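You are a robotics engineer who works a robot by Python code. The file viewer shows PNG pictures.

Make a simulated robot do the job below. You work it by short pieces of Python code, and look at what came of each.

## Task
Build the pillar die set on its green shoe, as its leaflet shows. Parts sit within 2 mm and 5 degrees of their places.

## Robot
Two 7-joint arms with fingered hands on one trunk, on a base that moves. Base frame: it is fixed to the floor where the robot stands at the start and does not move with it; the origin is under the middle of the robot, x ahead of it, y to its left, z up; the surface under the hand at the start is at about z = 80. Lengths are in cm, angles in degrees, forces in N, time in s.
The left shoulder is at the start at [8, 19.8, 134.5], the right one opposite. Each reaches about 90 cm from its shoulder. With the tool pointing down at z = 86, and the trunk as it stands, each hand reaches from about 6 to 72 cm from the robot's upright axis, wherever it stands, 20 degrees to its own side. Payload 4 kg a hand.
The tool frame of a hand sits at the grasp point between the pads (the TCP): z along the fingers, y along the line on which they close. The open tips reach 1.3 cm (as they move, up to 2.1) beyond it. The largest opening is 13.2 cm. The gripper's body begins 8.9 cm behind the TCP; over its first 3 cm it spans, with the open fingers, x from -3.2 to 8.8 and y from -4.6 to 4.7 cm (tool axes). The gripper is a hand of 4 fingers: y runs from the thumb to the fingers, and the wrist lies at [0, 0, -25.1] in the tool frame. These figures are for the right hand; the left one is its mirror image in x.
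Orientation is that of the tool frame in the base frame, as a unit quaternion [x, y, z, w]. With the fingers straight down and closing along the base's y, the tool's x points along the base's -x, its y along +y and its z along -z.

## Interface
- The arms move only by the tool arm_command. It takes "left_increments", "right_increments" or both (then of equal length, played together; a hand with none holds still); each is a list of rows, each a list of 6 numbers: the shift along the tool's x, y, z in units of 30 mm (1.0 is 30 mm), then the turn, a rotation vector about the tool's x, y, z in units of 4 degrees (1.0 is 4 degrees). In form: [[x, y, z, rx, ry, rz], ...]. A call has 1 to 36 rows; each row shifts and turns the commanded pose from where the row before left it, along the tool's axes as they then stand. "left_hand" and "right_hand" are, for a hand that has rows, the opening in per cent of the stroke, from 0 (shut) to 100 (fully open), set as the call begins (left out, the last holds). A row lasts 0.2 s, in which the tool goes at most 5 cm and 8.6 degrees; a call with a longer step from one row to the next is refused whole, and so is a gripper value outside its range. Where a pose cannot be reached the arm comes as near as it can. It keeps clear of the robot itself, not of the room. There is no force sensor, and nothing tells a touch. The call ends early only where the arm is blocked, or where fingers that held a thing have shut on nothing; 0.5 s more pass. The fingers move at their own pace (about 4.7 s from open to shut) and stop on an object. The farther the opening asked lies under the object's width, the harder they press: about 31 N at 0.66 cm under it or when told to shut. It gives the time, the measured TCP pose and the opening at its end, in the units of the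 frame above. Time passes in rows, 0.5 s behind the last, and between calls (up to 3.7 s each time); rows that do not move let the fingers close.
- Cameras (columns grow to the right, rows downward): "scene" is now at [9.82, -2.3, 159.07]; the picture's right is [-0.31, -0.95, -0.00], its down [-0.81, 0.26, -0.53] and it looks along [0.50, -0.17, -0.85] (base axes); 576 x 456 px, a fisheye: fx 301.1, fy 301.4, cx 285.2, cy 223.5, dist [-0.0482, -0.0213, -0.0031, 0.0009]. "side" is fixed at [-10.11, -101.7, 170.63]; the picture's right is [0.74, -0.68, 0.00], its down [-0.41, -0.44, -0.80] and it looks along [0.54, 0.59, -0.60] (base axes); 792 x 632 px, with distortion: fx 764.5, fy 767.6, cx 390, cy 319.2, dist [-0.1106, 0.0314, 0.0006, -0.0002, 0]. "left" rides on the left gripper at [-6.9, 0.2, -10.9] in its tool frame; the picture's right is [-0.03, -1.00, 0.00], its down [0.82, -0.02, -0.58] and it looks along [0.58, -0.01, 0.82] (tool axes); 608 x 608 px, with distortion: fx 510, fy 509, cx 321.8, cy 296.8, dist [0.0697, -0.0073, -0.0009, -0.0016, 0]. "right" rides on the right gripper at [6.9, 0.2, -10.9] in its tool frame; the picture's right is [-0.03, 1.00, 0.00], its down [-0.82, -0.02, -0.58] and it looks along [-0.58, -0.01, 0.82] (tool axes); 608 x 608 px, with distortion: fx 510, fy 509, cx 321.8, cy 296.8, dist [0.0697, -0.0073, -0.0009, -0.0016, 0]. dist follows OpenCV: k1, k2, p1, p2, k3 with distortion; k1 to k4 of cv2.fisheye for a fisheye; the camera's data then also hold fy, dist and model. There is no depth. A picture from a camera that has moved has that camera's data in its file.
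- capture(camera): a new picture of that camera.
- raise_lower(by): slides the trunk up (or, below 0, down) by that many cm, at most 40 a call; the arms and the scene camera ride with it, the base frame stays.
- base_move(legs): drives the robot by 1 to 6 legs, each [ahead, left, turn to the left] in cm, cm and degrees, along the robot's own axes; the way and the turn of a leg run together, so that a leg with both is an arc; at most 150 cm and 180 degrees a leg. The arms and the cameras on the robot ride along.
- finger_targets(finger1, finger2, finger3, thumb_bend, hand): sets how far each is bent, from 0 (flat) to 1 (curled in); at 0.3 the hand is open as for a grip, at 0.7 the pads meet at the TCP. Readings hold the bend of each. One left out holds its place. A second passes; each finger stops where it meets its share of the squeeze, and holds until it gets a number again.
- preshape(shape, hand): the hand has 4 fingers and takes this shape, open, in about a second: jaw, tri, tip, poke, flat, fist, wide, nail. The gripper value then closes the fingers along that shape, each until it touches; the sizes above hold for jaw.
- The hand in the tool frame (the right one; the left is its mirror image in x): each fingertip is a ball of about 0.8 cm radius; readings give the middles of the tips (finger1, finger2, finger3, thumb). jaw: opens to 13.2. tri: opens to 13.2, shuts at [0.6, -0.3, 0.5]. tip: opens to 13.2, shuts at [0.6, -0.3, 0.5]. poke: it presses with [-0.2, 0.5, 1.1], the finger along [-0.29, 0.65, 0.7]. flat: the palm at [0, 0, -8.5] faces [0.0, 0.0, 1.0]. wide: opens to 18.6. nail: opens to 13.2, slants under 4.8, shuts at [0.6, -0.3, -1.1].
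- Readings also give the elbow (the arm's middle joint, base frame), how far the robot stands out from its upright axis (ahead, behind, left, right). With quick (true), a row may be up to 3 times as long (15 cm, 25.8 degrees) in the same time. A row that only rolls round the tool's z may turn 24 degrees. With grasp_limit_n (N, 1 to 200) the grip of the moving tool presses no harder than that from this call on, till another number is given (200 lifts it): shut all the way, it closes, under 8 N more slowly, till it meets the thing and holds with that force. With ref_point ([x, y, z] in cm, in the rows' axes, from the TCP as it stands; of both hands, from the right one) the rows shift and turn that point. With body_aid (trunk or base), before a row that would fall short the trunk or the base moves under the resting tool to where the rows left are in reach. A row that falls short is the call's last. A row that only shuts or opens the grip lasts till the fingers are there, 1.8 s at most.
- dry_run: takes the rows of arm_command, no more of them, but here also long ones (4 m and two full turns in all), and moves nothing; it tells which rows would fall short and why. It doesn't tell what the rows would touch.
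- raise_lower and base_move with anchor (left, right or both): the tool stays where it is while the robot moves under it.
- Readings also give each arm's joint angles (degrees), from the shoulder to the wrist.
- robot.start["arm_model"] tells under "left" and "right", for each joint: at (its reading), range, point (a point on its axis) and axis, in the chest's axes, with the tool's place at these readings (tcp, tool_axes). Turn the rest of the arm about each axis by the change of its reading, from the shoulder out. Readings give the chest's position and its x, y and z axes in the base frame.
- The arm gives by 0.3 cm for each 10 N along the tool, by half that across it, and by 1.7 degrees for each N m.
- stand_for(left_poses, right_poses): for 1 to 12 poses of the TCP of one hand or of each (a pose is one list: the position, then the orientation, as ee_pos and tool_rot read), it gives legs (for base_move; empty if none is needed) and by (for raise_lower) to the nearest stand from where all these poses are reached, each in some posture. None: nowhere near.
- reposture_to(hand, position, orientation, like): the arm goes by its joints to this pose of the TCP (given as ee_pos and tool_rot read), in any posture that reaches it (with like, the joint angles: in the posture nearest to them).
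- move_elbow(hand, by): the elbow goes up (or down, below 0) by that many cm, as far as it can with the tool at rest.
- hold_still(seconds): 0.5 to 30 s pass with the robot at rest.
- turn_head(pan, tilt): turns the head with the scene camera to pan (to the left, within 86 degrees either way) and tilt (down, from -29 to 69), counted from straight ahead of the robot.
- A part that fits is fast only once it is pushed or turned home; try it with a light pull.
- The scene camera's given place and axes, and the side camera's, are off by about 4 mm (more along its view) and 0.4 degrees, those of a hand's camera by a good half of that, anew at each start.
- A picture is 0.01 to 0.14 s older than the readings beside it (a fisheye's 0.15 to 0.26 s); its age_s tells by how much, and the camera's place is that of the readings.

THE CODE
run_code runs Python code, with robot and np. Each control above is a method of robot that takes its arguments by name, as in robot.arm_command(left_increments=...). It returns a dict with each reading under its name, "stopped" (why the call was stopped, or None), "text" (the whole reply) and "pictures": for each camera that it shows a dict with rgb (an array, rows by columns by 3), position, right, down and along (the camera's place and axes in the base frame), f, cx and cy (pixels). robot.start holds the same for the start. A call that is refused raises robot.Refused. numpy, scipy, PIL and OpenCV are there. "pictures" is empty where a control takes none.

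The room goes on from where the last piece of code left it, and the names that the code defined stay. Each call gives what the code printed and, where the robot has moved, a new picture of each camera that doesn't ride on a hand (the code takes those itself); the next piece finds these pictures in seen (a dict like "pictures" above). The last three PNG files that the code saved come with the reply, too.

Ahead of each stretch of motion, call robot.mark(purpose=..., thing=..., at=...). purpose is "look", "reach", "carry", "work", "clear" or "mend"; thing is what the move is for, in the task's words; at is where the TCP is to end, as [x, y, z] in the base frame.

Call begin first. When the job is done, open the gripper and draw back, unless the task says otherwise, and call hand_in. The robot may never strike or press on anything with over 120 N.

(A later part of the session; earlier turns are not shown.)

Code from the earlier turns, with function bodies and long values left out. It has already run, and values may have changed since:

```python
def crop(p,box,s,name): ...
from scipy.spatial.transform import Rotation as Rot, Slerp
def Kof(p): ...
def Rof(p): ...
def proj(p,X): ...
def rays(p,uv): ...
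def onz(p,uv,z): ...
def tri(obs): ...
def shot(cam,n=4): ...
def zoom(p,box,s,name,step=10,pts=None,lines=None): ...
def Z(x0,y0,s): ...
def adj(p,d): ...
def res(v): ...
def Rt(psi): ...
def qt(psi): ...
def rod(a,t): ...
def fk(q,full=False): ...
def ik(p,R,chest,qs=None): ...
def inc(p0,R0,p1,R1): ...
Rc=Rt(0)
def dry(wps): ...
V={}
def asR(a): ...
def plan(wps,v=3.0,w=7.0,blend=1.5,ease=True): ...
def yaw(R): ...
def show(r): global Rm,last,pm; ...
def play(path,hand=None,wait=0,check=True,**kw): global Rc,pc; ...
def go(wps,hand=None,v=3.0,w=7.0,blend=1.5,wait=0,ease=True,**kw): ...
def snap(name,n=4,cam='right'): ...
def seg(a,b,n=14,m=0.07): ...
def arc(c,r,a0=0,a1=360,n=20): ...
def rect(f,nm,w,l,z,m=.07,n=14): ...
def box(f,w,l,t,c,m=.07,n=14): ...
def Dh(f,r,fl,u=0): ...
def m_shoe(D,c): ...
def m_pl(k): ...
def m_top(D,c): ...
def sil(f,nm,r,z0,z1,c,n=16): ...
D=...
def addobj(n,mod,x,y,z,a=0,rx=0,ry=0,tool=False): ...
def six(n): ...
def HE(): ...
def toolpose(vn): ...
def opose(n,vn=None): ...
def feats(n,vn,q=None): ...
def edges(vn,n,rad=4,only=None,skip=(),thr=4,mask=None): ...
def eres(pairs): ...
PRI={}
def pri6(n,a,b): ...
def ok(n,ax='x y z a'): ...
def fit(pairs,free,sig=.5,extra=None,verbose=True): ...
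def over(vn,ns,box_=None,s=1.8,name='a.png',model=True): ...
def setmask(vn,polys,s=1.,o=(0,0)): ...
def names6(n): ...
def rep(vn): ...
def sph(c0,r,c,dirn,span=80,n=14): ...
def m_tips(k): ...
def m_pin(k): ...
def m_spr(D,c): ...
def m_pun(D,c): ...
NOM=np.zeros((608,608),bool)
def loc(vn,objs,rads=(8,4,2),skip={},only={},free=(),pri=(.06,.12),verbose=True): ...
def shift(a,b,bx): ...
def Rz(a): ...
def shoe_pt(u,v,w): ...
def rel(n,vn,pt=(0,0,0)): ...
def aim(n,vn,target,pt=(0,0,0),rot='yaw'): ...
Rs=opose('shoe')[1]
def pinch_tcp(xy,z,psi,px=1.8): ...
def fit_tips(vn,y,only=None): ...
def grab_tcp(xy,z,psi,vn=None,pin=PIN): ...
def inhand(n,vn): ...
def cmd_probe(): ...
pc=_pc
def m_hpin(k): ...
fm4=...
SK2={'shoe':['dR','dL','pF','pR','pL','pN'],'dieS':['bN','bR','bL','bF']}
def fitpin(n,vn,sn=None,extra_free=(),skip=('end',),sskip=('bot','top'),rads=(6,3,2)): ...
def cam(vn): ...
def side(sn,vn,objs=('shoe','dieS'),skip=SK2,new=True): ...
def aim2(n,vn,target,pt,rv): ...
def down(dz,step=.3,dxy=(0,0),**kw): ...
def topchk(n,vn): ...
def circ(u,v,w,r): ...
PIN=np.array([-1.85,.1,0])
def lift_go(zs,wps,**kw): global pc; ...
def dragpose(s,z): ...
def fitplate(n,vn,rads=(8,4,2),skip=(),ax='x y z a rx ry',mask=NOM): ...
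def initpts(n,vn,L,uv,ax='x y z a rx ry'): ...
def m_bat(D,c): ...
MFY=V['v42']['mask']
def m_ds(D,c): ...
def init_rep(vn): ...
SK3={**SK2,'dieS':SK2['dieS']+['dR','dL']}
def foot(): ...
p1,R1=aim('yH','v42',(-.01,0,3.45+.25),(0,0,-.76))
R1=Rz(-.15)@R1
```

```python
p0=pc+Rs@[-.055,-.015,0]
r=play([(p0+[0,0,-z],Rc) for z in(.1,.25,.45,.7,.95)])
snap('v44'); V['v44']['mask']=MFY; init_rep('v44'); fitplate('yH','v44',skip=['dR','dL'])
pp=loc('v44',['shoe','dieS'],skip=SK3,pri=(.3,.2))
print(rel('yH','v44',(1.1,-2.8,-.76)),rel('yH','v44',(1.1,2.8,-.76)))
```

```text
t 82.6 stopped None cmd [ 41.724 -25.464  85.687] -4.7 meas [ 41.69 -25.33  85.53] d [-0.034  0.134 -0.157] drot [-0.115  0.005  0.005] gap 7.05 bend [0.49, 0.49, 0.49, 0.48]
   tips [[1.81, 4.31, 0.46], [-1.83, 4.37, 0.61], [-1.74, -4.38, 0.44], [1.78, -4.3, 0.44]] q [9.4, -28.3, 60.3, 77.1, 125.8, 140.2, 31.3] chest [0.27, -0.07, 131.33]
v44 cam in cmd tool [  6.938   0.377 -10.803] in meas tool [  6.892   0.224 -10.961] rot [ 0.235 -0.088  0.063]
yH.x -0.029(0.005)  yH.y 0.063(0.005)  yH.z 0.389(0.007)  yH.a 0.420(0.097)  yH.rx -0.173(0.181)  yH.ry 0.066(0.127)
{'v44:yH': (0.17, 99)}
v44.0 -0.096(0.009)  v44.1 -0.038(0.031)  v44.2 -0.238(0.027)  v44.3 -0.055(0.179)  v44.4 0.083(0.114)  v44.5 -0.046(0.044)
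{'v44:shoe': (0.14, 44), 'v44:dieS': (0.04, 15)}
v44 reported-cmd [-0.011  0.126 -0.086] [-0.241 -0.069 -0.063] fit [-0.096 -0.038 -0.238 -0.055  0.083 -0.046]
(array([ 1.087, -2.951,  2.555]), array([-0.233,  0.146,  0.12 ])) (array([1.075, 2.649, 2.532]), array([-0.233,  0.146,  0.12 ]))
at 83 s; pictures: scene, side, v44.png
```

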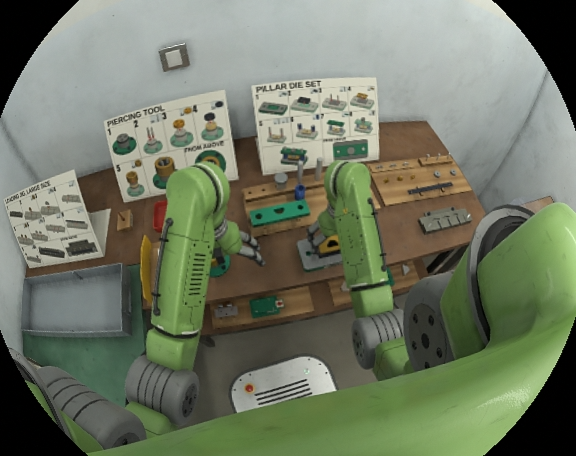

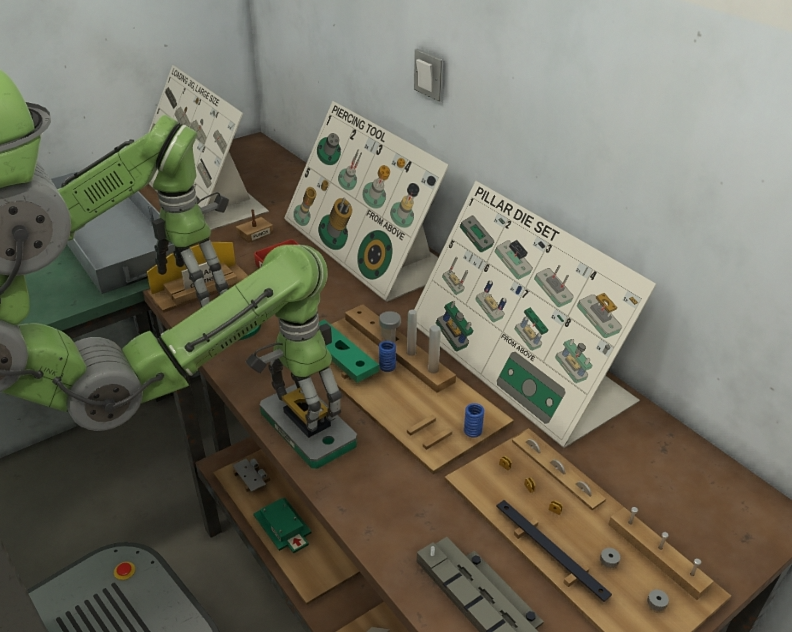

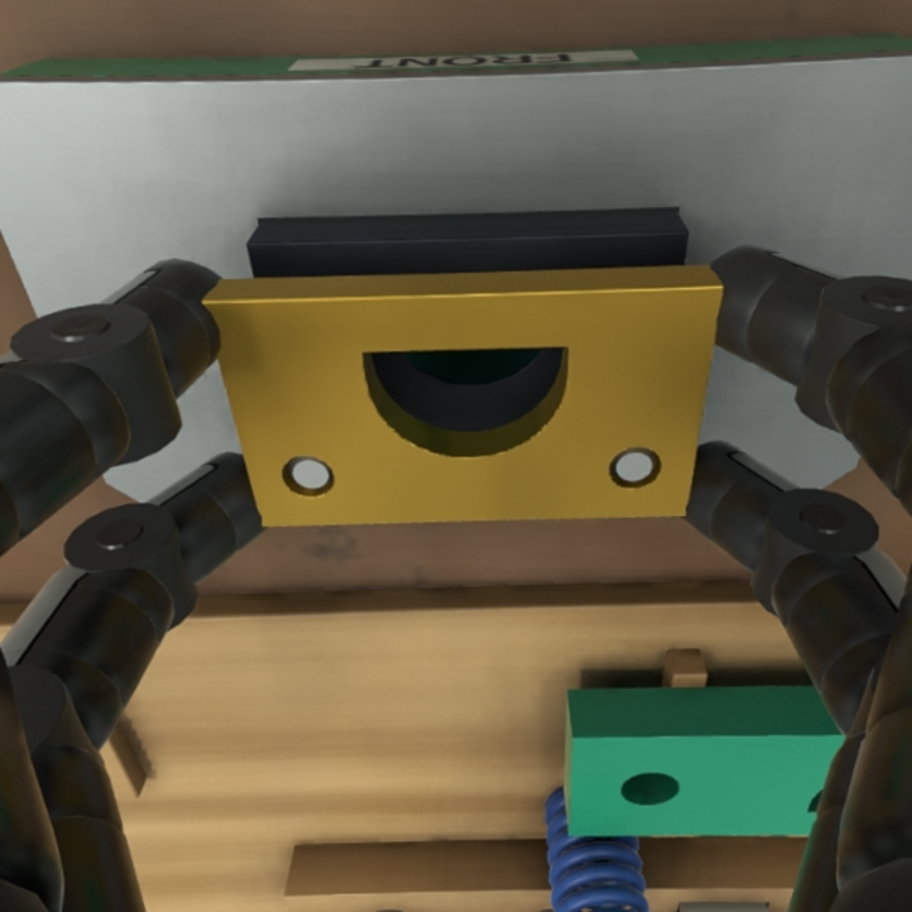

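```python
r=down(1.75,.35)
snap('v45'); V['v45']['mask']=MFY; fitplate('yH','v45',skip=['dR','dL'])
def cp6(a,b):
    for i in range(6): D[b+'.%d'%i]=D[a+'.%d'%i]
cp6('v43','v45'); pp=loc('v45',['shoe','dieS'],skip=SK3,pri=(.15,.15))
print(rel('yH','v45',(0,0,-.76)))
```

```text
t 83.8 stopped None cmd [ 41.724 -25.464  83.937] -4.7 meas [ 41.78 -25.32  84.07] d [0.056 0.144 0.133] drot [-0.119 -0.11   0.005] gap 7.04 bend [0.49, 0.49, 0.49, 0.49]
   tips [[1.81, 4.31, 0.46], [-1.83, 4.37, 0.61], [-1.74, -4.38, 0.44], [1.78, -4.3, 0.44]] q [9.3, -26.9, 56.6, 77.6, 128.4, 136.6, 33.9] chest [0.24, -0.06, 131.33]
v45 cam in cmd tool [  6.94    0.276 -10.953] in meas tool [  6.961   0.107 -10.835] rot [ 0.268 -0.218  0.008]
yH.x -0.037(0.005)  yH.y 0.069(0.005)  yH.z 0.400(0.008)  yH.a 0.381(0.098)  yH.rx -0.198(0.200)  yH.ry 0.326(0.137)
{'v45:yH': (0.21, 96)}
v45.0 -0.087(0.012)  v45.1 0.010(0.150)  v45.2 0.187(0.012)  v45.3 -0.072(0.118)  v45.4 -0.082(0.084)  v45.5 -0.023(0.036)
{'v45:shoe': (0.17, 55)}
v45 reported-cmd [0.003 0.024 0.08 ] [-0.285 -0.195 -0.008] fit [-0.087  0.01   0.187 -0.072 -0.082 -0.023]
(array([-0.024, -0.1  ,  1.232]), array([-0.262,  0.24 ,  0.104]))
at 84 s; pictures: scene, side, v45.png
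```

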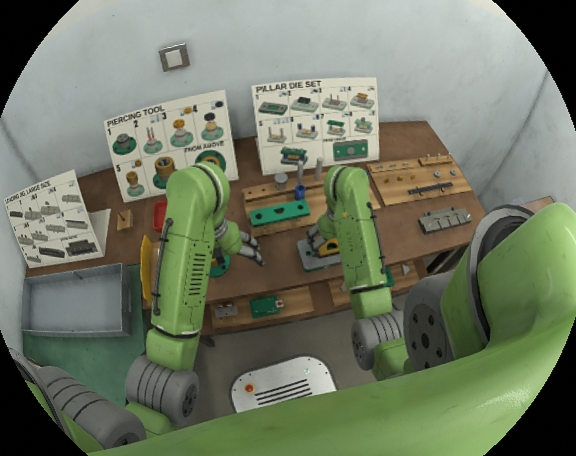

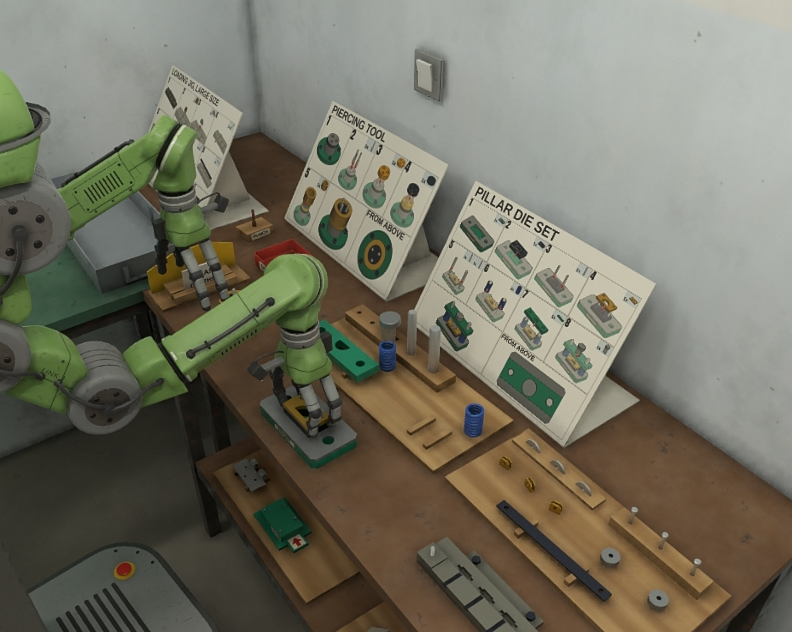

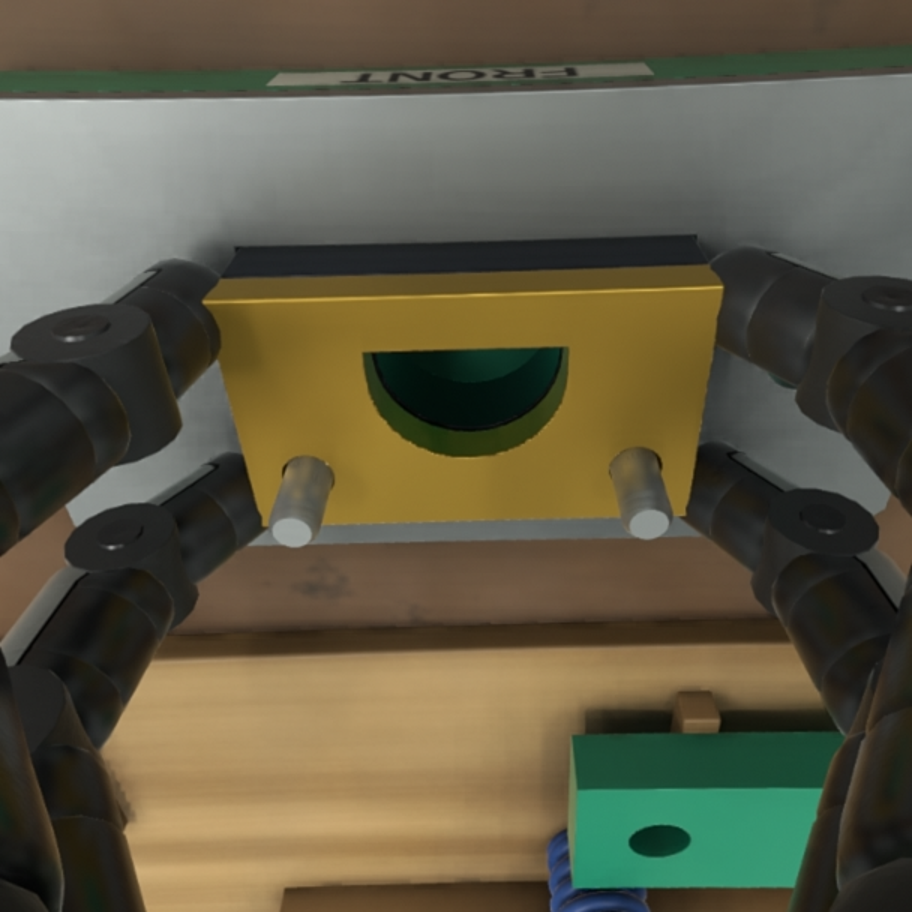

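```python
robot.mark(purpose='clear',thing='yellow plate',at=[43.5,-26,90.5])
r=play([(pc+[0,0,.1],Rc)],hand=63,wait=1)
r=go([(pc+[0,0,3.5],-4.7),([43.5,-26,90.5],-6)],v=2.6)
snap('v46'); V['v46']['mask']=V['v12']['mask']; init_rep('v46')
addobj('yS','yel',*shoe_pt(0,0,1.9),D['shoe.a'])
SK4={'shoe':SK2['shoe'],'yS':['dR','dL','bN','bR','bL','bF']}
pp=loc('v46',['shoe','yS','dR','dL'],skip={**SK4,'dR':['sA','sB'],'dL':['sA','sB']},pri=(.15,.15),free=ok('yS'))
print(rel('yS',None))
for o in('pb','ps'): edges('v46',o,4,skip=['top'])
edges('v46','top2',4); fit([('v46','top2')],ok('top2','x y a'))
over('v46',['shoe','yS','dR','dL','pb','ps','top2'],name='v46.png')
```

```text
t 84.7 stopped None cmd [ 41.724 -25.464  84.037] -4.7 meas [ 41.76 -25.37  83.82] d [ 0.036  0.094 -0.217] drot [-0.115  0.005  0.005] gap 7.74 bend [0.47, 0.47, 0.46, 0.47]
   tips [[1.85, 4.59, 0.52], [-1.82, 4.58, 0.59], [-1.77, -4.7, 0.47], [1.84, -4.78, 0.52]] q [9.3, -26.9, 56.4, 77.6, 128.5, 136.5, 34.0] chest [0.26, -0.07, 131.32]
t 86.1 stopped None cmd [ 43.5 -26.   90.5] -6.0 meas [ 43.58 -25.96  90.35] d [ 0.08  0.04 -0.15] drot [ 0.108 -0.12  -0.074] gap 8.17 bend [0.45, 0.45, 0.45, 0.45]
   tips [[1.8, 4.88, 0.51], [-1.8, 4.91, 0.54], [-1.81, -4.95, 0.51], [1.81, -4.89, 0.43]] q [9.9, -27.4, 70.5, 69.9, 119.7, 148.3, 25.8] chest [0.25, -0.05, 131.74]
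v46 cam in cmd tool [  6.893   0.241 -10.85 ] in meas tool [  6.948   0.207 -11.013] rot [-0.03  -0.144  0.075]
v46.0 -0.023(0.008)  v46.1 0.103(0.006)  v46.2 -0.062(0.006)  v46.3 0.056(0.039)  v46.4 -0.079(0.056)  v46.5 -0.044(0.033)  yS.x 41.647(0.005)  yS.y -25.288(0.004)  yS.z 84.381(0.013)  yS.a -4.258(0.084)
{'v46:shoe': (0.09, 91), 'v46:yS': (0.14, 86), 'v46:dR': (0.11, 24), 'v46:dL': (0.12, 24)}
v46 reported-cmd [ 0.038  0.034 -0.033] [ 0.015 -0.146 -0.075] fit [-0.023  0.103 -0.062  0.056 -0.079 -0.044]
(array([0.012, 0.001, 1.848]), array([0.   , 0.   , 0.193]))
top2.x 56.703(0.021)  top2.y -15.575(0.006)  top2.a 176.285(0.204)
{'v46:top2': (0.11, 59)}
at 86 s; pictures: scene, side, v46.png
```

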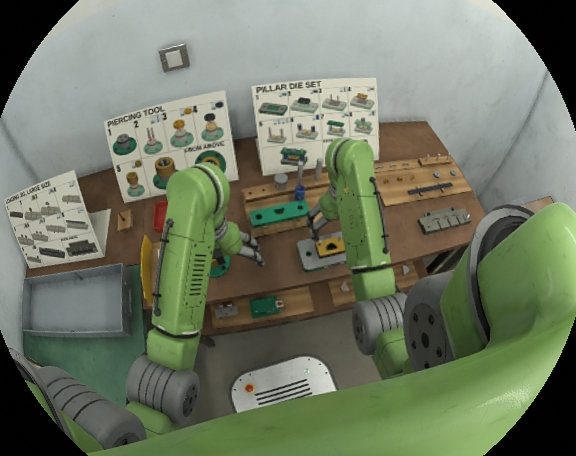

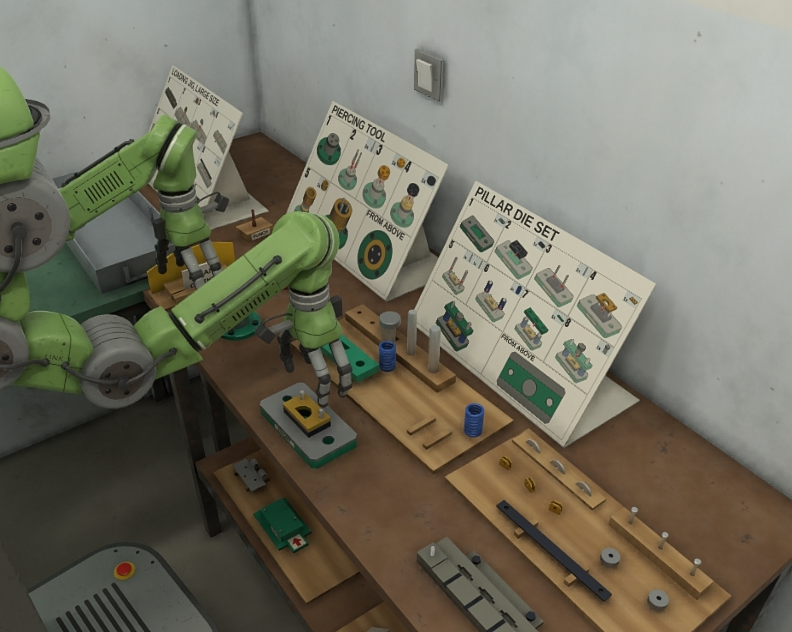

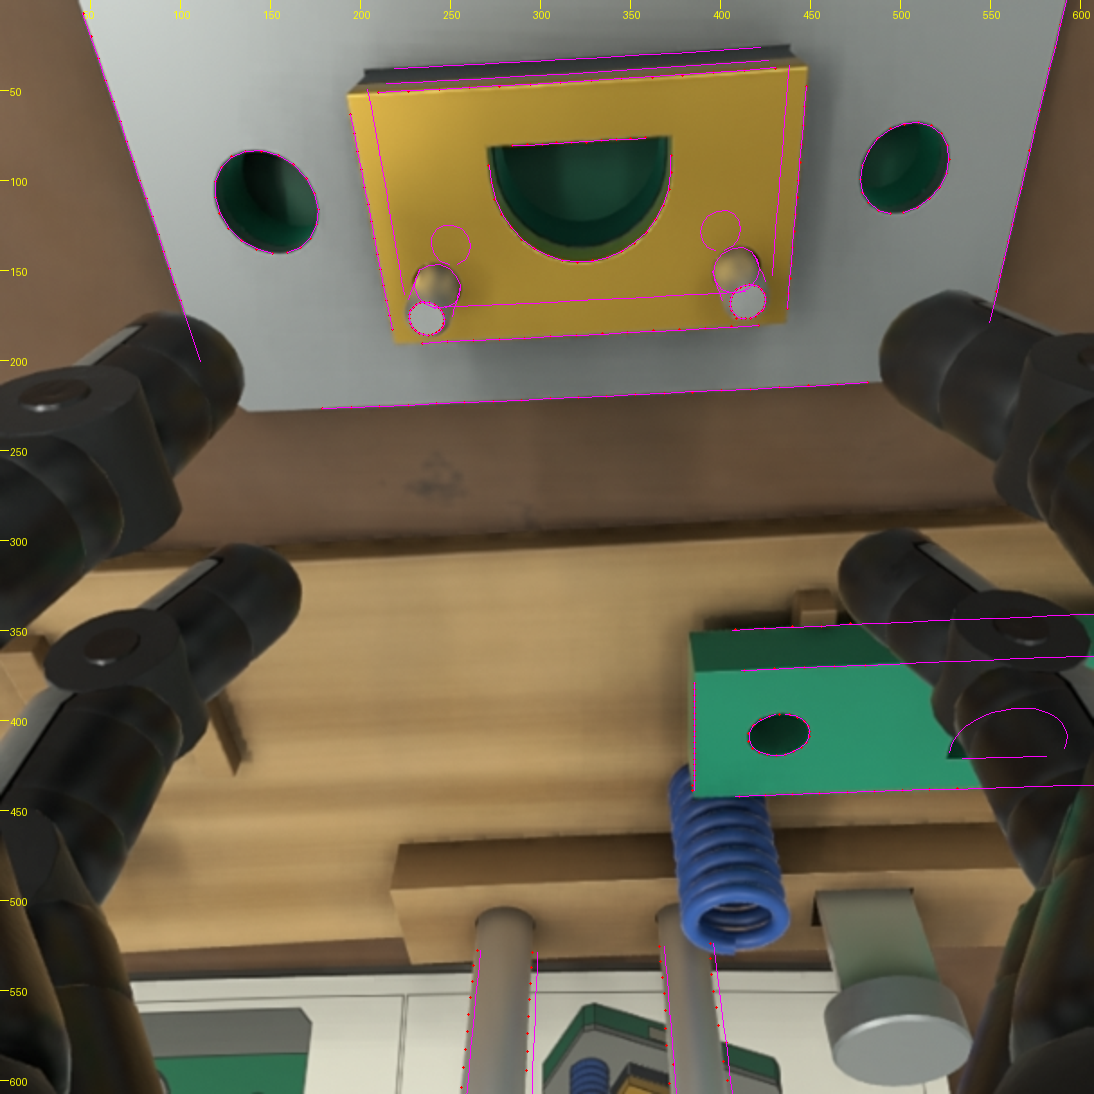

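```python
for o in('pb','ps','sp1','sp2','pun'): D[o+'.x']-=.11; D[o+'.y']-=.14
OFF=np.array([.02,.1,.02])
g=grab_tcp(opose('pb')[0],91.1,-22,None,PIN)-OFF
robot.mark(purpose='reach',thing='thick pillar',at=[float(x) for x in g])
r=go([([56,-29,95.5],-15),(g+[-1.5,.3,5.5],-22),(g+[0,0,3.2],-22)],hand=25,v=2.8,wait=1)
snap('v47'); V['v47']['mask']=V['v12']['mask']&False
pri6('v47',.06,.12)
for i in range(3): D['v47.%d'%i]=OFF[i]
pp=loc('v47',['pb','ps'],pri=(.1,.12),rads=(12,6,3,2)); print(inhand('pb','v47')[0])
over('v47',['pb','ps'],name='v47.png')
```

```text
t 88.7 stopped None cmd [ 67.089 -31.864  94.28 ] -22.0 meas [ 67.07 -31.69  94.03] d [-0.019  0.174 -0.25 ] drot [-0.069  0.247 -0.148] gap 3.19 bend [0.6, 0.6, 0.6, 0.6]
   tips [[1.87, 2.46, 0.48], [-1.78, 2.46, 0.43], [-1.81, -2.5, 0.43], [1.75, -2.33, 0.67]] q [11.5, 48.4, 18.6, 33.7, 135.7, 125.8, 56.3] chest [0.29, -0.1, 131.71]
v47 cam in cmd tool [  6.989   0.244 -10.73 ] in meas tool [  6.945   0.042 -10.956] rot [0.161 0.194 0.093]
v47.0 -0.095(0.006)  v47.1 0.175(0.004)  v47.2 -0.093(0.011)  v47.3 0.154(0.041)  v47.4 0.300(0.057)  v47.5 -0.049(0.052)
{'v47:pb': (0.22, 56), 'v47:ps': (0.14, 56)}
v47 reported-cmd [-0.116  0.049 -0.193] [-0.076  0.24  -0.093] fit [-0.095  0.175 -0.093  0.154  0.3   -0.049]
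[-1.705  0.071 -1.833]
at 89 s; pictures: scene, side, v47.png
```

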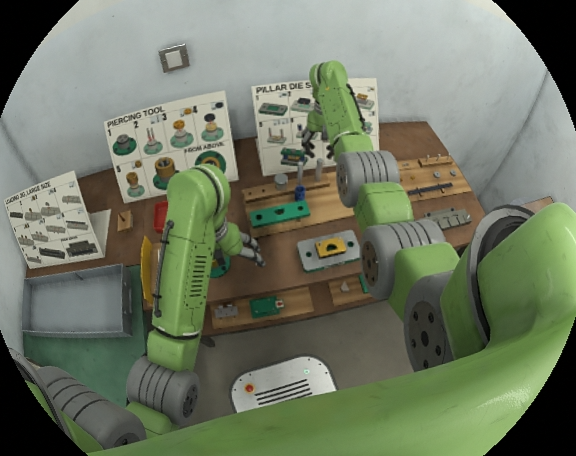

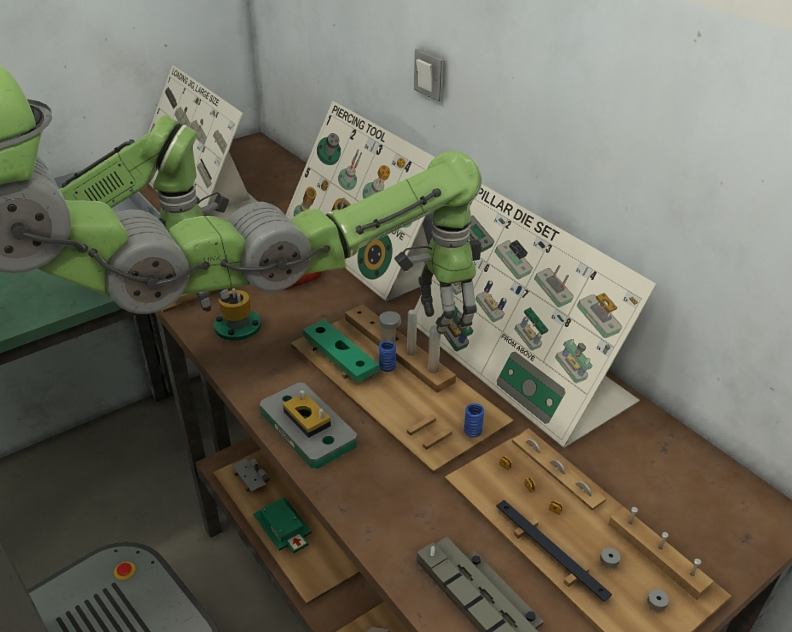

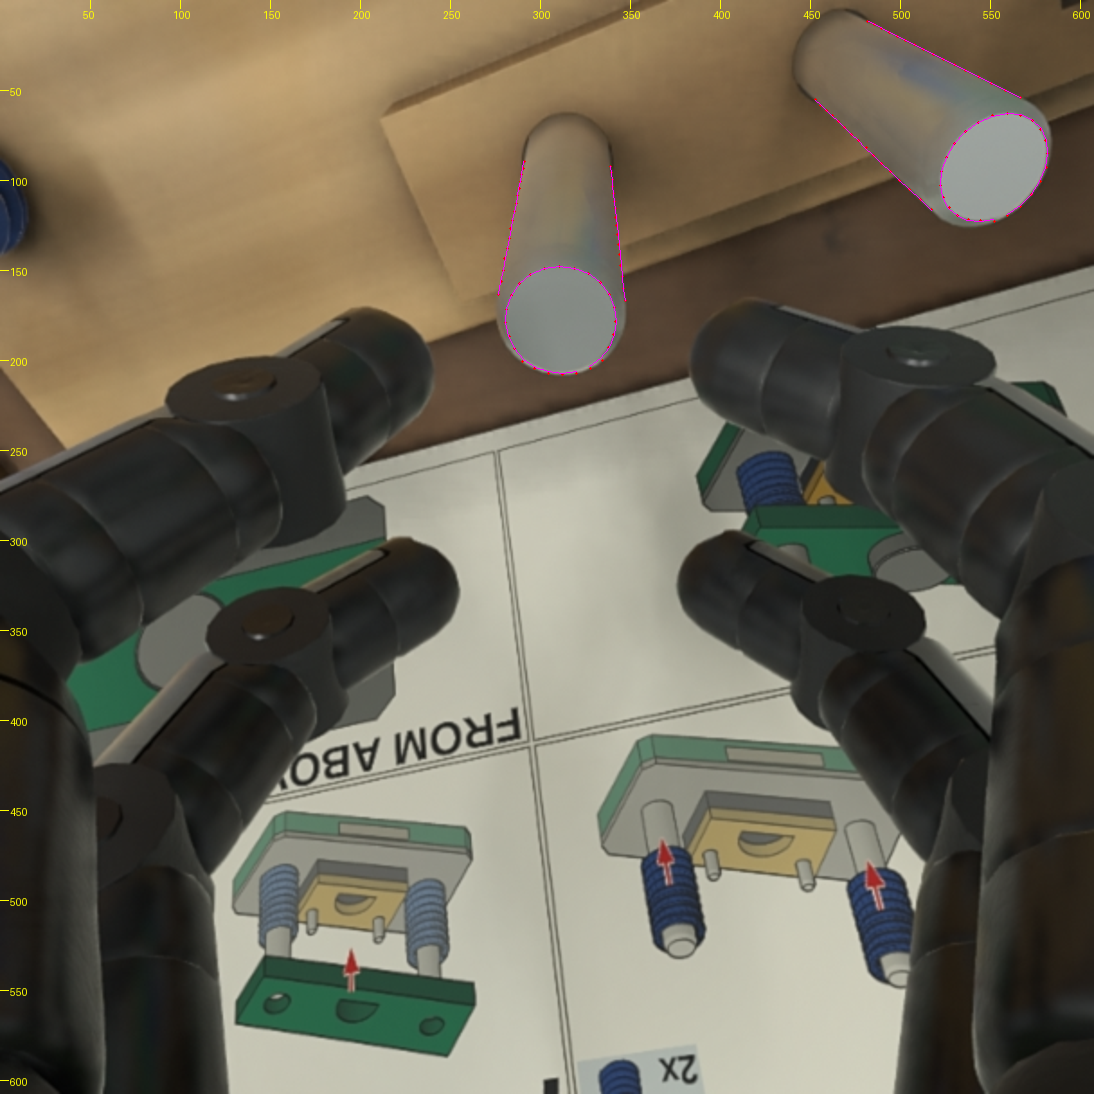

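```python
g=pc+Rz(-22)@[.11,-.01,0]; g[2]=91.1
r=go([(g,-22)],v=1.1)
snap('v48'); cp6('v47','v48'); pp=loc('v48',['pb','ps'],pri=(.1,.12),rads=(12,6,3,2)); print(inhand('pb','v48')[0])
```

```text
t 90.1 stopped None cmd [ 67.187 -31.915  91.1  ] -22.0 meas [ 67.29 -31.96  90.94] d [ 0.103 -0.045 -0.16 ] drot [-0.022 -0.113 -0.26 ] gap 3.19 bend [0.6, 0.6, 0.6, 0.6]
   tips [[1.87, 2.46, 0.48], [-1.78, 2.46, 0.43], [-1.81, -2.5, 0.43], [1.75, -2.33, 0.67]] q [11.6, 50.2, 12.9, 33.2, 140.0, 118.5, 60.4] chest [0.28, -0.1, 131.71]
v48 cam in cmd tool [  6.827   0.062 -10.73 ] in meas tool [  6.919   0.038 -10.904] rot [ 0.099 -0.005  0.138]
v48.0 -0.031(0.004)  v48.1 0.103(0.002)  v48.2 -0.113(0.009)  v48.3 0.070(0.037)  v48.4 0.124(0.053)  v48.5 0.038(0.048)
{'v48:pb': (0.18, 56), 'v48:ps': (0.09, 38)}
v48 reported-cmd [ 0.003 -0.189 -0.169] [-0.094  0.032 -0.138] fit [-0.031  0.103 -0.113  0.07   0.124  0.038]
[-1.914  0.128  1.372]
at 90 s; pictures: scene, side, v48.png
```

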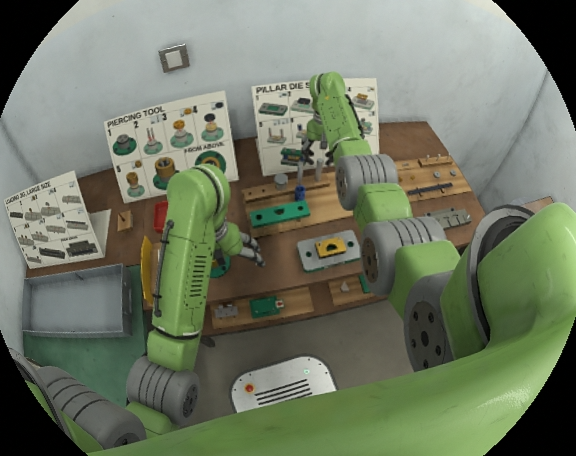

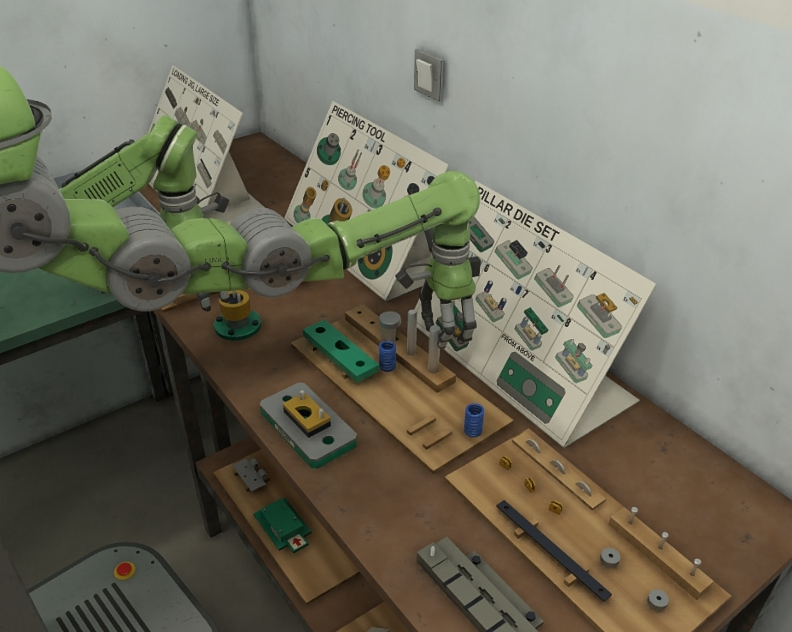

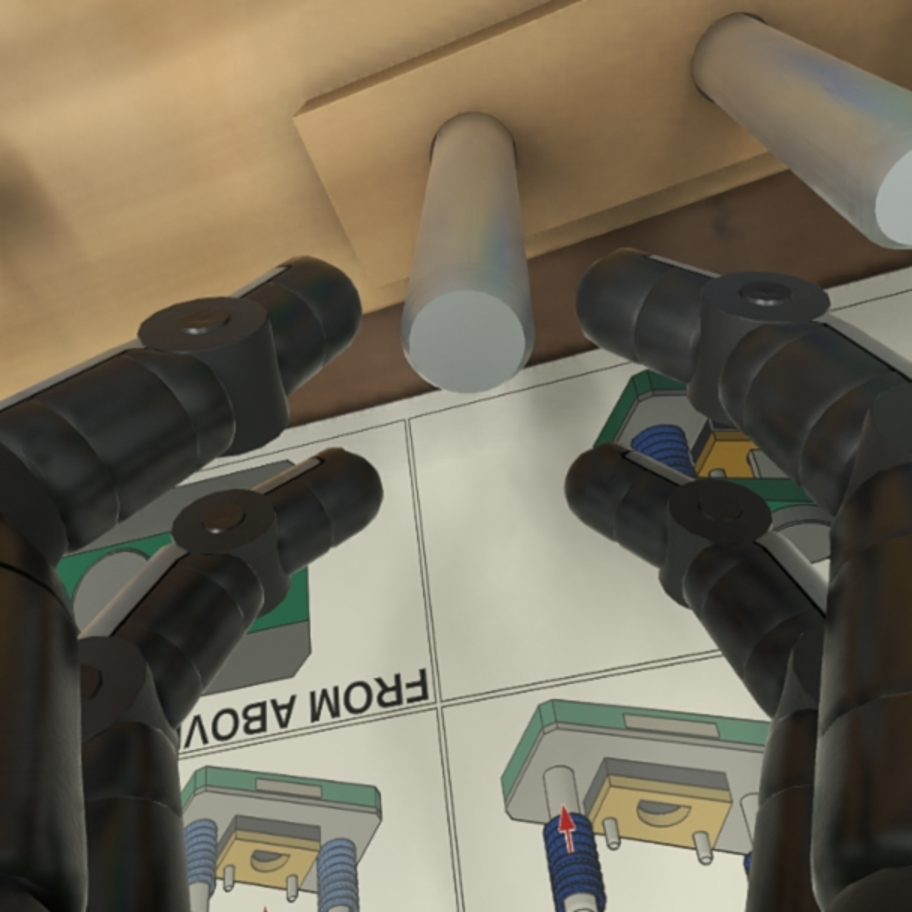

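```python
r=play([(pc+Rz(-22)@[-.04,.02,0],Rc)],hand=0,wait=6,grasp_limit_n=22)
snap('v49')
D.update(pbL=11.0,pbc=.45,pbg=3.0,psL=11.0,psc=.45,psg=3.0)
addobj('pH','hpb',-1.87,.1,1.37,tool=True)
fitpin('pH','v49',skip=('end','bot'))
hR=shoe_pt(0,-6.2,0);hL=shoe_pt(0,6.2,0)
tgt=grab_tcp(hR,93.6,-4.45,None,PIN)+[.1,-.1,0]
robot.mark(purpose='carry',thing='thick pillar',at=[float(tgt[0]),float(tgt[1]),90.4])
r=play([(pc+[0,0,z],Rc) for z in(.4,1.1,1.9,2.7,3.3)])
snap('v50'); fitpin('pH','v50')
```

```text
t 93.7 stopped None cmd [ 67.157 -31.881  91.1  ] -22.0 meas [ 67.18 -31.88  91.  ] d [ 0.023  0.001 -0.1  ] drot [ 0.069 -0.247 -0.26 ] gap 1.07 bend [0.66, 0.72, 0.72, 0.66]
   tips [[1.87, 1.51, 0.5], [-1.77, 0.54, 0.25], [-1.67, -0.51, 0.41], [1.84, -1.32, 0.36]] q [11.6, 48.9, 14.1, 34.1, 139.4, 119.5, 59.9] chest [0.32, -0.12, 131.71]
v49 cam in cmd tool [  6.964   0.186 -10.83 ] in meas tool [  6.947   0.175 -10.954] rot [ 0.038 -0.12   0.158]
pH.x -1.805(0.013)  pH.y 0.210(0.003)  pH.z 1.374(0.027)  pH.rx -0.863(0.035)  pH.ry -0.124(0.150)
{'v49:pH': (0.13, 64)}
t 95.4 stopped None cmd [ 67.157 -31.881  94.4  ] -22.0 meas [ 67.11 -31.92  94.28] d [-0.047 -0.039 -0.12 ] drot [-0.022 -0.113 -0.26 ] gap 1.07 bend [0.66, 0.72, 0.72, 0.66]
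   tips [[1.87, 1.51, 0.5], [-1.77, 0.54, 0.25], [-1.67, -0.51, 0.41], [1.84, -1.32, 0.36]] q [11.6, 48.0, 19.0, 34.4, 135.4, 126.3, 55.9] chest [0.32, -0.12, 131.71]
v50 cam in cmd tool [  7.068   0.176 -10.8  ] in meas tool [  7.018   0.202 -10.934] rot [ 0.067 -0.049  0.038]
pH.x -1.791(0.012)  pH.y 0.210(0.003)  pH.z 1.355(0.024)  pH.rx -0.889(0.033)  pH.ry 0.384(0.057)
{'v50:pH': (0.18, 80)}
at 95 s; pictures: scene, side, v49.png, v50.png
```

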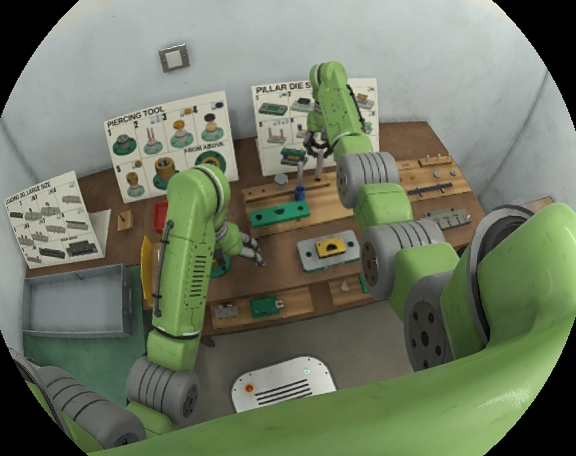

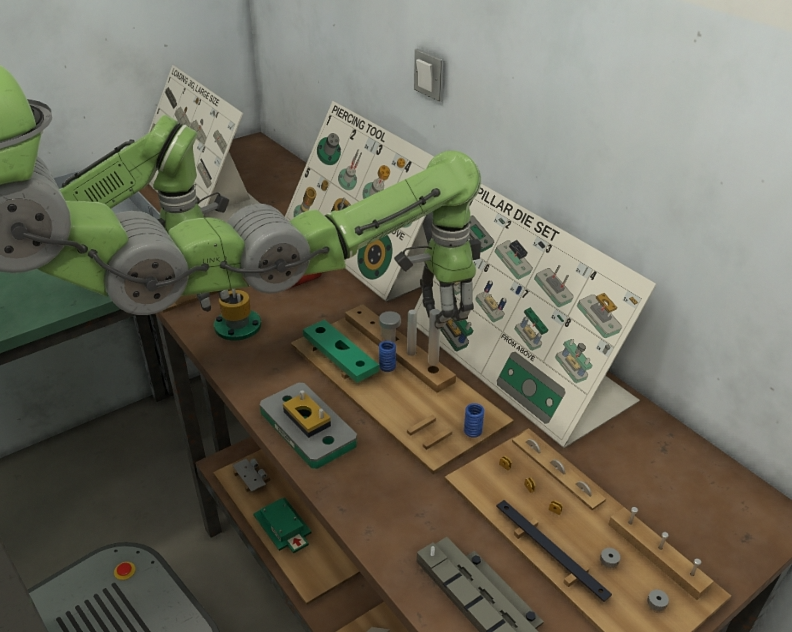

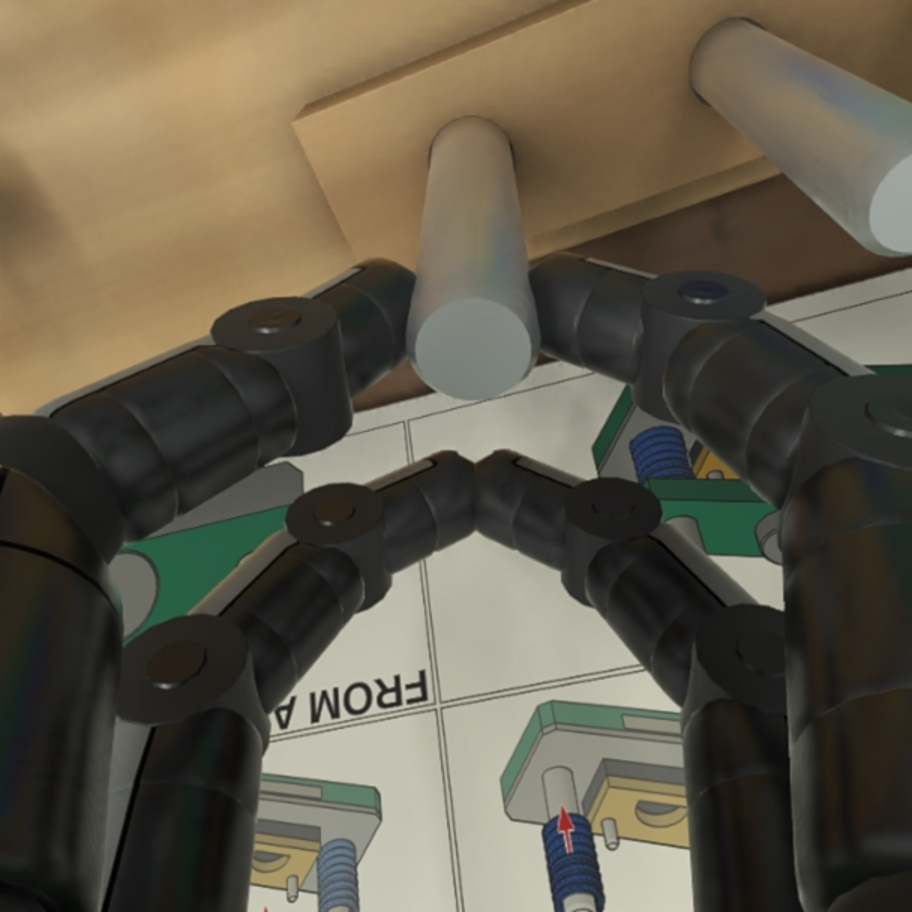

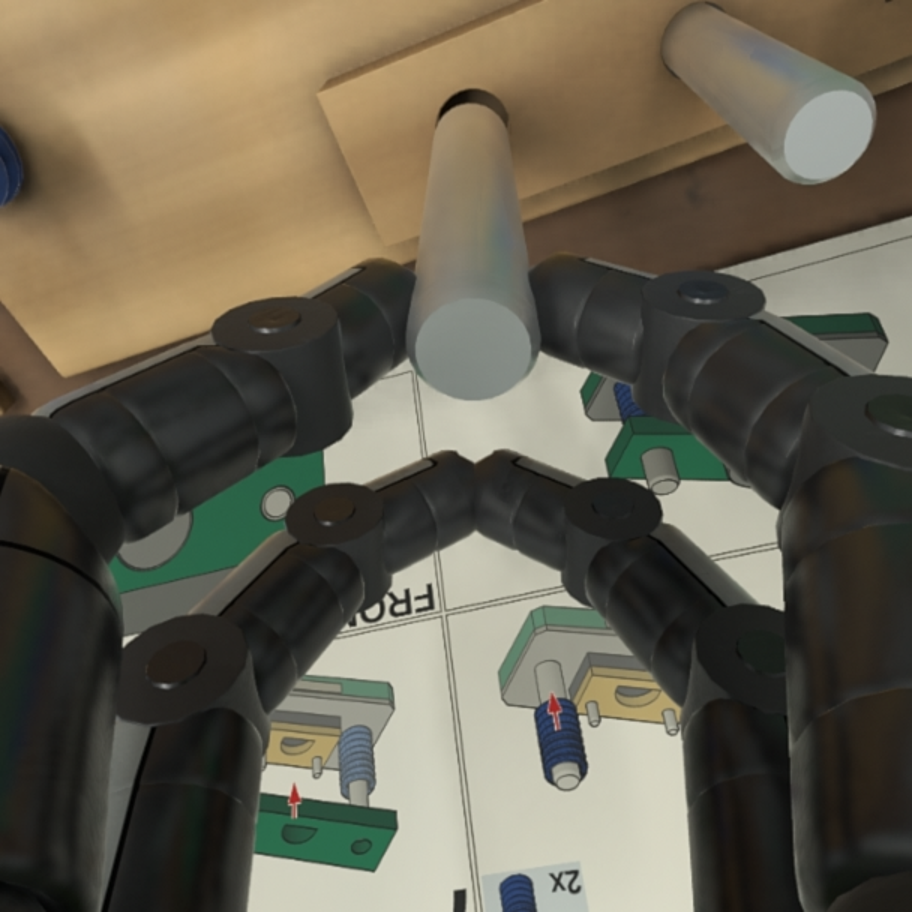

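```python
R1=Rot.from_rotvec(np.radians(Rs@[.85,-.55,0])).as_matrix()@Rt(-4.45)
tH,RH=opose('pH'); tipH=tH+RH@[0,0,-11]
def tcp_for(tip_local,target,R,off=(-.11,.09,0)): return np.array(target)-R@Rt(0).T@tip_local-np.array(off)
tgt=tcp_for(tipH,hR+[0,0,1.0],R1)
r=go([([55,-32.3,95.3],-13),(tgt+[1,0,1.3],R1),(tgt,R1)],v=2.3,wait=1)
snap('v51'); setmask('v51',fm4+[[(435,100),(510,100),(545,350),(500,405),(440,405),(403,350)],[(200,300),(370,250),(420,270),(420,400),(200,400)],[(530,260),(570,248),(770,280),(770,400),(530,400)]],1.5); MFP=V['v51']['mask']; init_rep('v51')
SK5={**SK4,'dR':['sA','sB'],'dL':['sA','sB']}
pp=loc('v51',['shoe','yS','dR','dL'],skip=SK5,pri=(.15,.15)); side('s51','v51',objs=('shoe',),skip={'shoe':SK2['shoe']+['hR']})
PRI['pbL']=(11,.1)
fitpin('pH','v51','s51',['pbL']); TIP=(0,0,-D['pbL'])
print(rel('pH','v51',TIP))
over('v51',['pH','shoe','yS'],(150,0,608,300),2.6,'v51.png');over('s51',['pH','shoe'],(300,370,355,455),12,name='b.png')
```

```text
t 99.5 stopped None cmd [ 43.016 -31.879  93.192] -4.45 meas [ 43.04 -31.94  93.03] d [ 0.024 -0.061 -0.162] drot [ 0.094  0.121 -0.02 ] gap 1.07 bend [0.66, 0.72, 0.72, 0.66]
   tips [[1.87, 1.51, 0.5], [-1.77, 0.54, 0.25], [-1.67, -0.51, 0.41], [1.84, -1.32, 0.36]] q [19.7, -25.6, 75.1, 66.7, 113.2, 156.9, 7.5] chest [0.23, 0.03, 131.16]
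v51 cam in cmd tool [  6.882   0.279 -10.891] in meas tool [  6.934   0.353 -11.037] rot [0.069 0.091 0.066]
v51.0 -0.069(0.013)  v51.1 0.030(0.012)  v51.2 -0.147(0.012)  v51.3 -0.081(0.076)  v51.4 -0.003(0.086)  v51.5 0.005(0.049)
{'v51:shoe': (0.15, 27), 'v51:yS': (0.23, 82), 'v51:dR': (0.15, 24), 'v51:dL': (0.24, 24)}
v51 reported-cmd [ 0.005  0.058 -0.019] [-0.061  0.097 -0.065] fit [-0.069  0.03  -0.147 -0.081 -0.003  0.005]
s51.u 0.015(0.050)  s51.v 0.029(0.038)
{'s51:shoe': (0.09, 96)}
pH.x -1.806(0.013)  pH.y 0.210(0.003)  pH.z 1.385(0.025)  pH.rx -0.920(0.033)  pH.ry 0.217(0.091)  pbL 11.028(0.052)
{'v51:pH': (0.18, 79), 's51:pH': (0.37, 48)}
(array([ 0.064, -6.277,  0.855]), array([-0.15 , -0.342,  0.003]))
at 99 s; pictures: scene, side, v51.png, b.png
```

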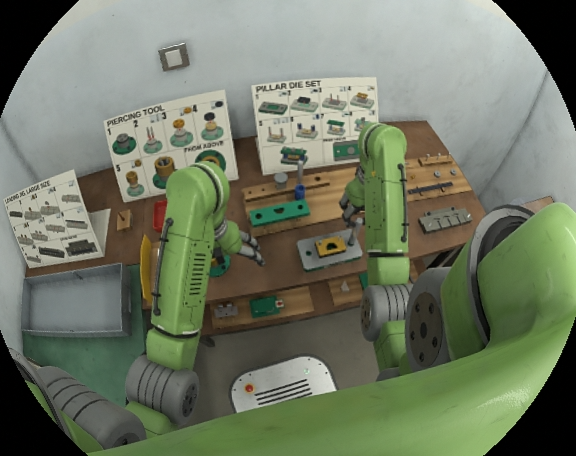

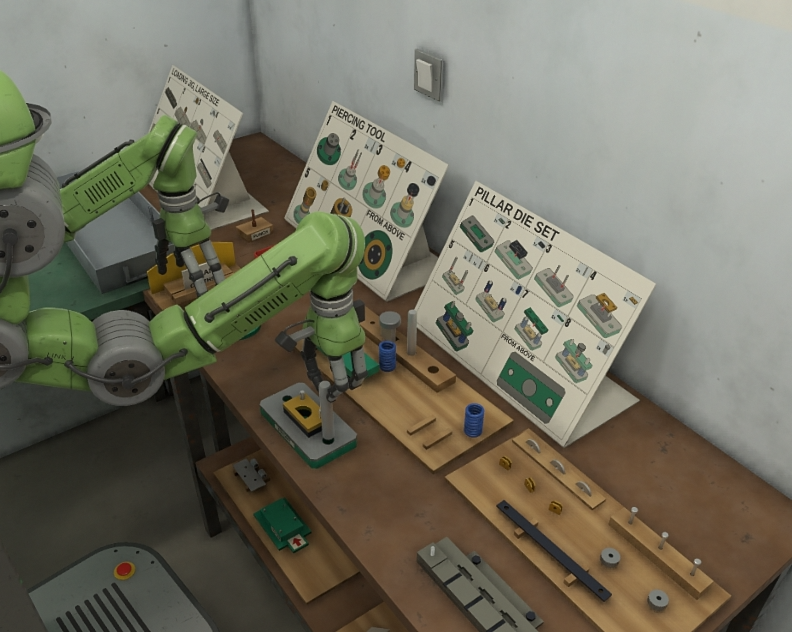

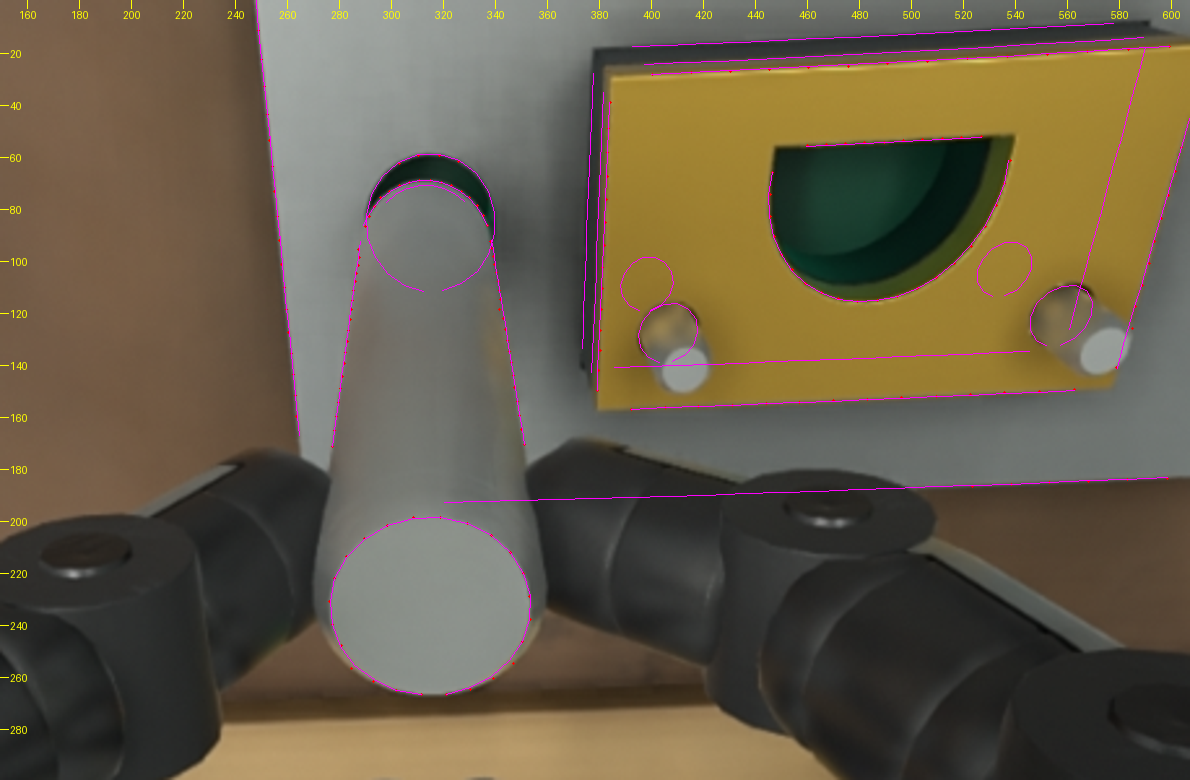

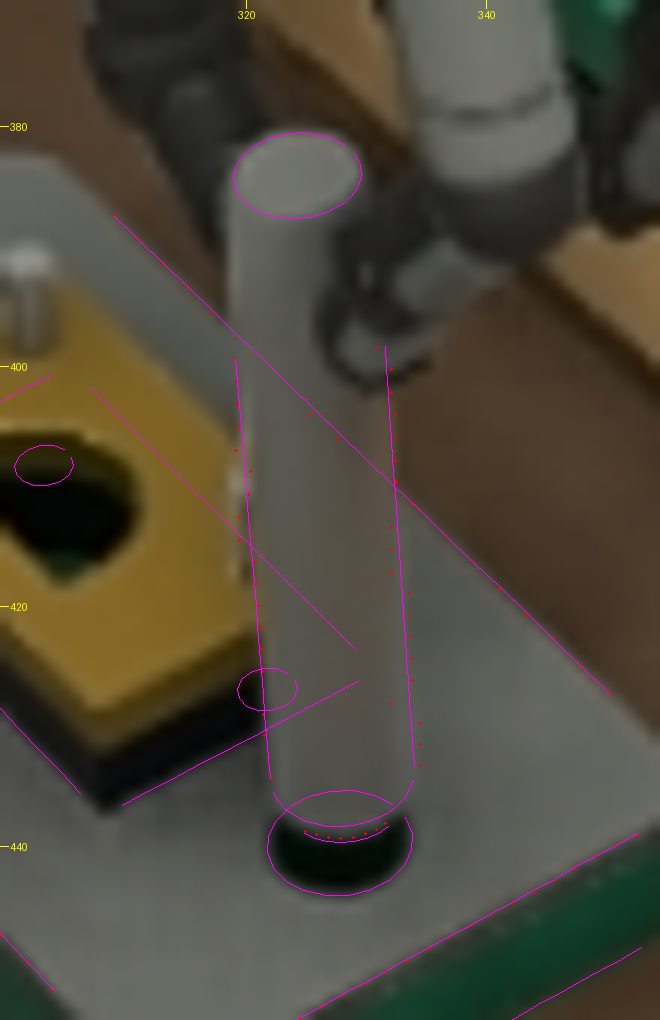

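```python
p1,R1=aim2('pH','v51',(0,-6.2,.1),TIP,Rs@[.12,.25,0])
r=go([(p1,R1)],v=.4)
snap('v52'); V['v52']['mask']=MFP; cp6('v51','v52')
pp=loc('v52',['shoe','yS','dR','dL'],skip=SK5,pri=(.15,.15)); fitpin('pH','v52')
print(rel('pH','v52',TIP),rel('pH','v52')[0])
over('v52',['pH','shoe'],(260,40,370,140),6,'v52.png')
```

```text
t 100.5 stopped None cmd [ 42.999 -31.821  92.429] -4.45 meas [ 43.07 -31.74  92.13] d [ 0.071  0.081 -0.299] drot [-0.155  0.001 -0.134] gap 1.07 bend [0.66, 0.72, 0.72, 0.66]
   tips [[1.87, 1.51, 0.5], [-1.77, 0.54, 0.25], [-1.67, -0.51, 0.41], [1.84, -1.32, 0.36]] q [19.4, -26.0, 74.5, 66.2, 117.0, 152.5, 11.5] chest [0.19, 0.02, 131.5]
v52 cam in cmd tool [  6.772   0.293 -10.753] in meas tool [  6.833   0.166 -11.056] rot [ 0.27  -0.128  0.08 ]
v52.0 -0.036(0.012)  v52.1 0.091(0.012)  v52.2 -0.137(0.011)  v52.3 -0.151(0.078)  v52.4 -0.068(0.085)  v52.5 0.041(0.050)
{'v52:shoe': (0.1, 26), 'v52:yS': (0.28, 77), 'v52:dR': (0.26, 24), 'v52:dL': (0.1, 24)}
v52 reported-cmd [ 0.155  0.022 -0.129] [-0.279 -0.105 -0.084] fit [-0.036  0.091 -0.137 -0.151 -0.068  0.041]
pH.x -1.804(0.013)  pH.y 0.211(0.003)  pH.z 1.379(0.025)  pH.rx -0.940(0.033)  pH.ry 0.261(0.057)
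{'v52:pH': (0.17, 80)}
(array([ 0.035, -6.152,  0.1  ]), array([-0.116, -0.119,  0.04 ])) [ 0.013 -6.129 11.128]
at 101 s; pictures: scene, side, v52.png
```

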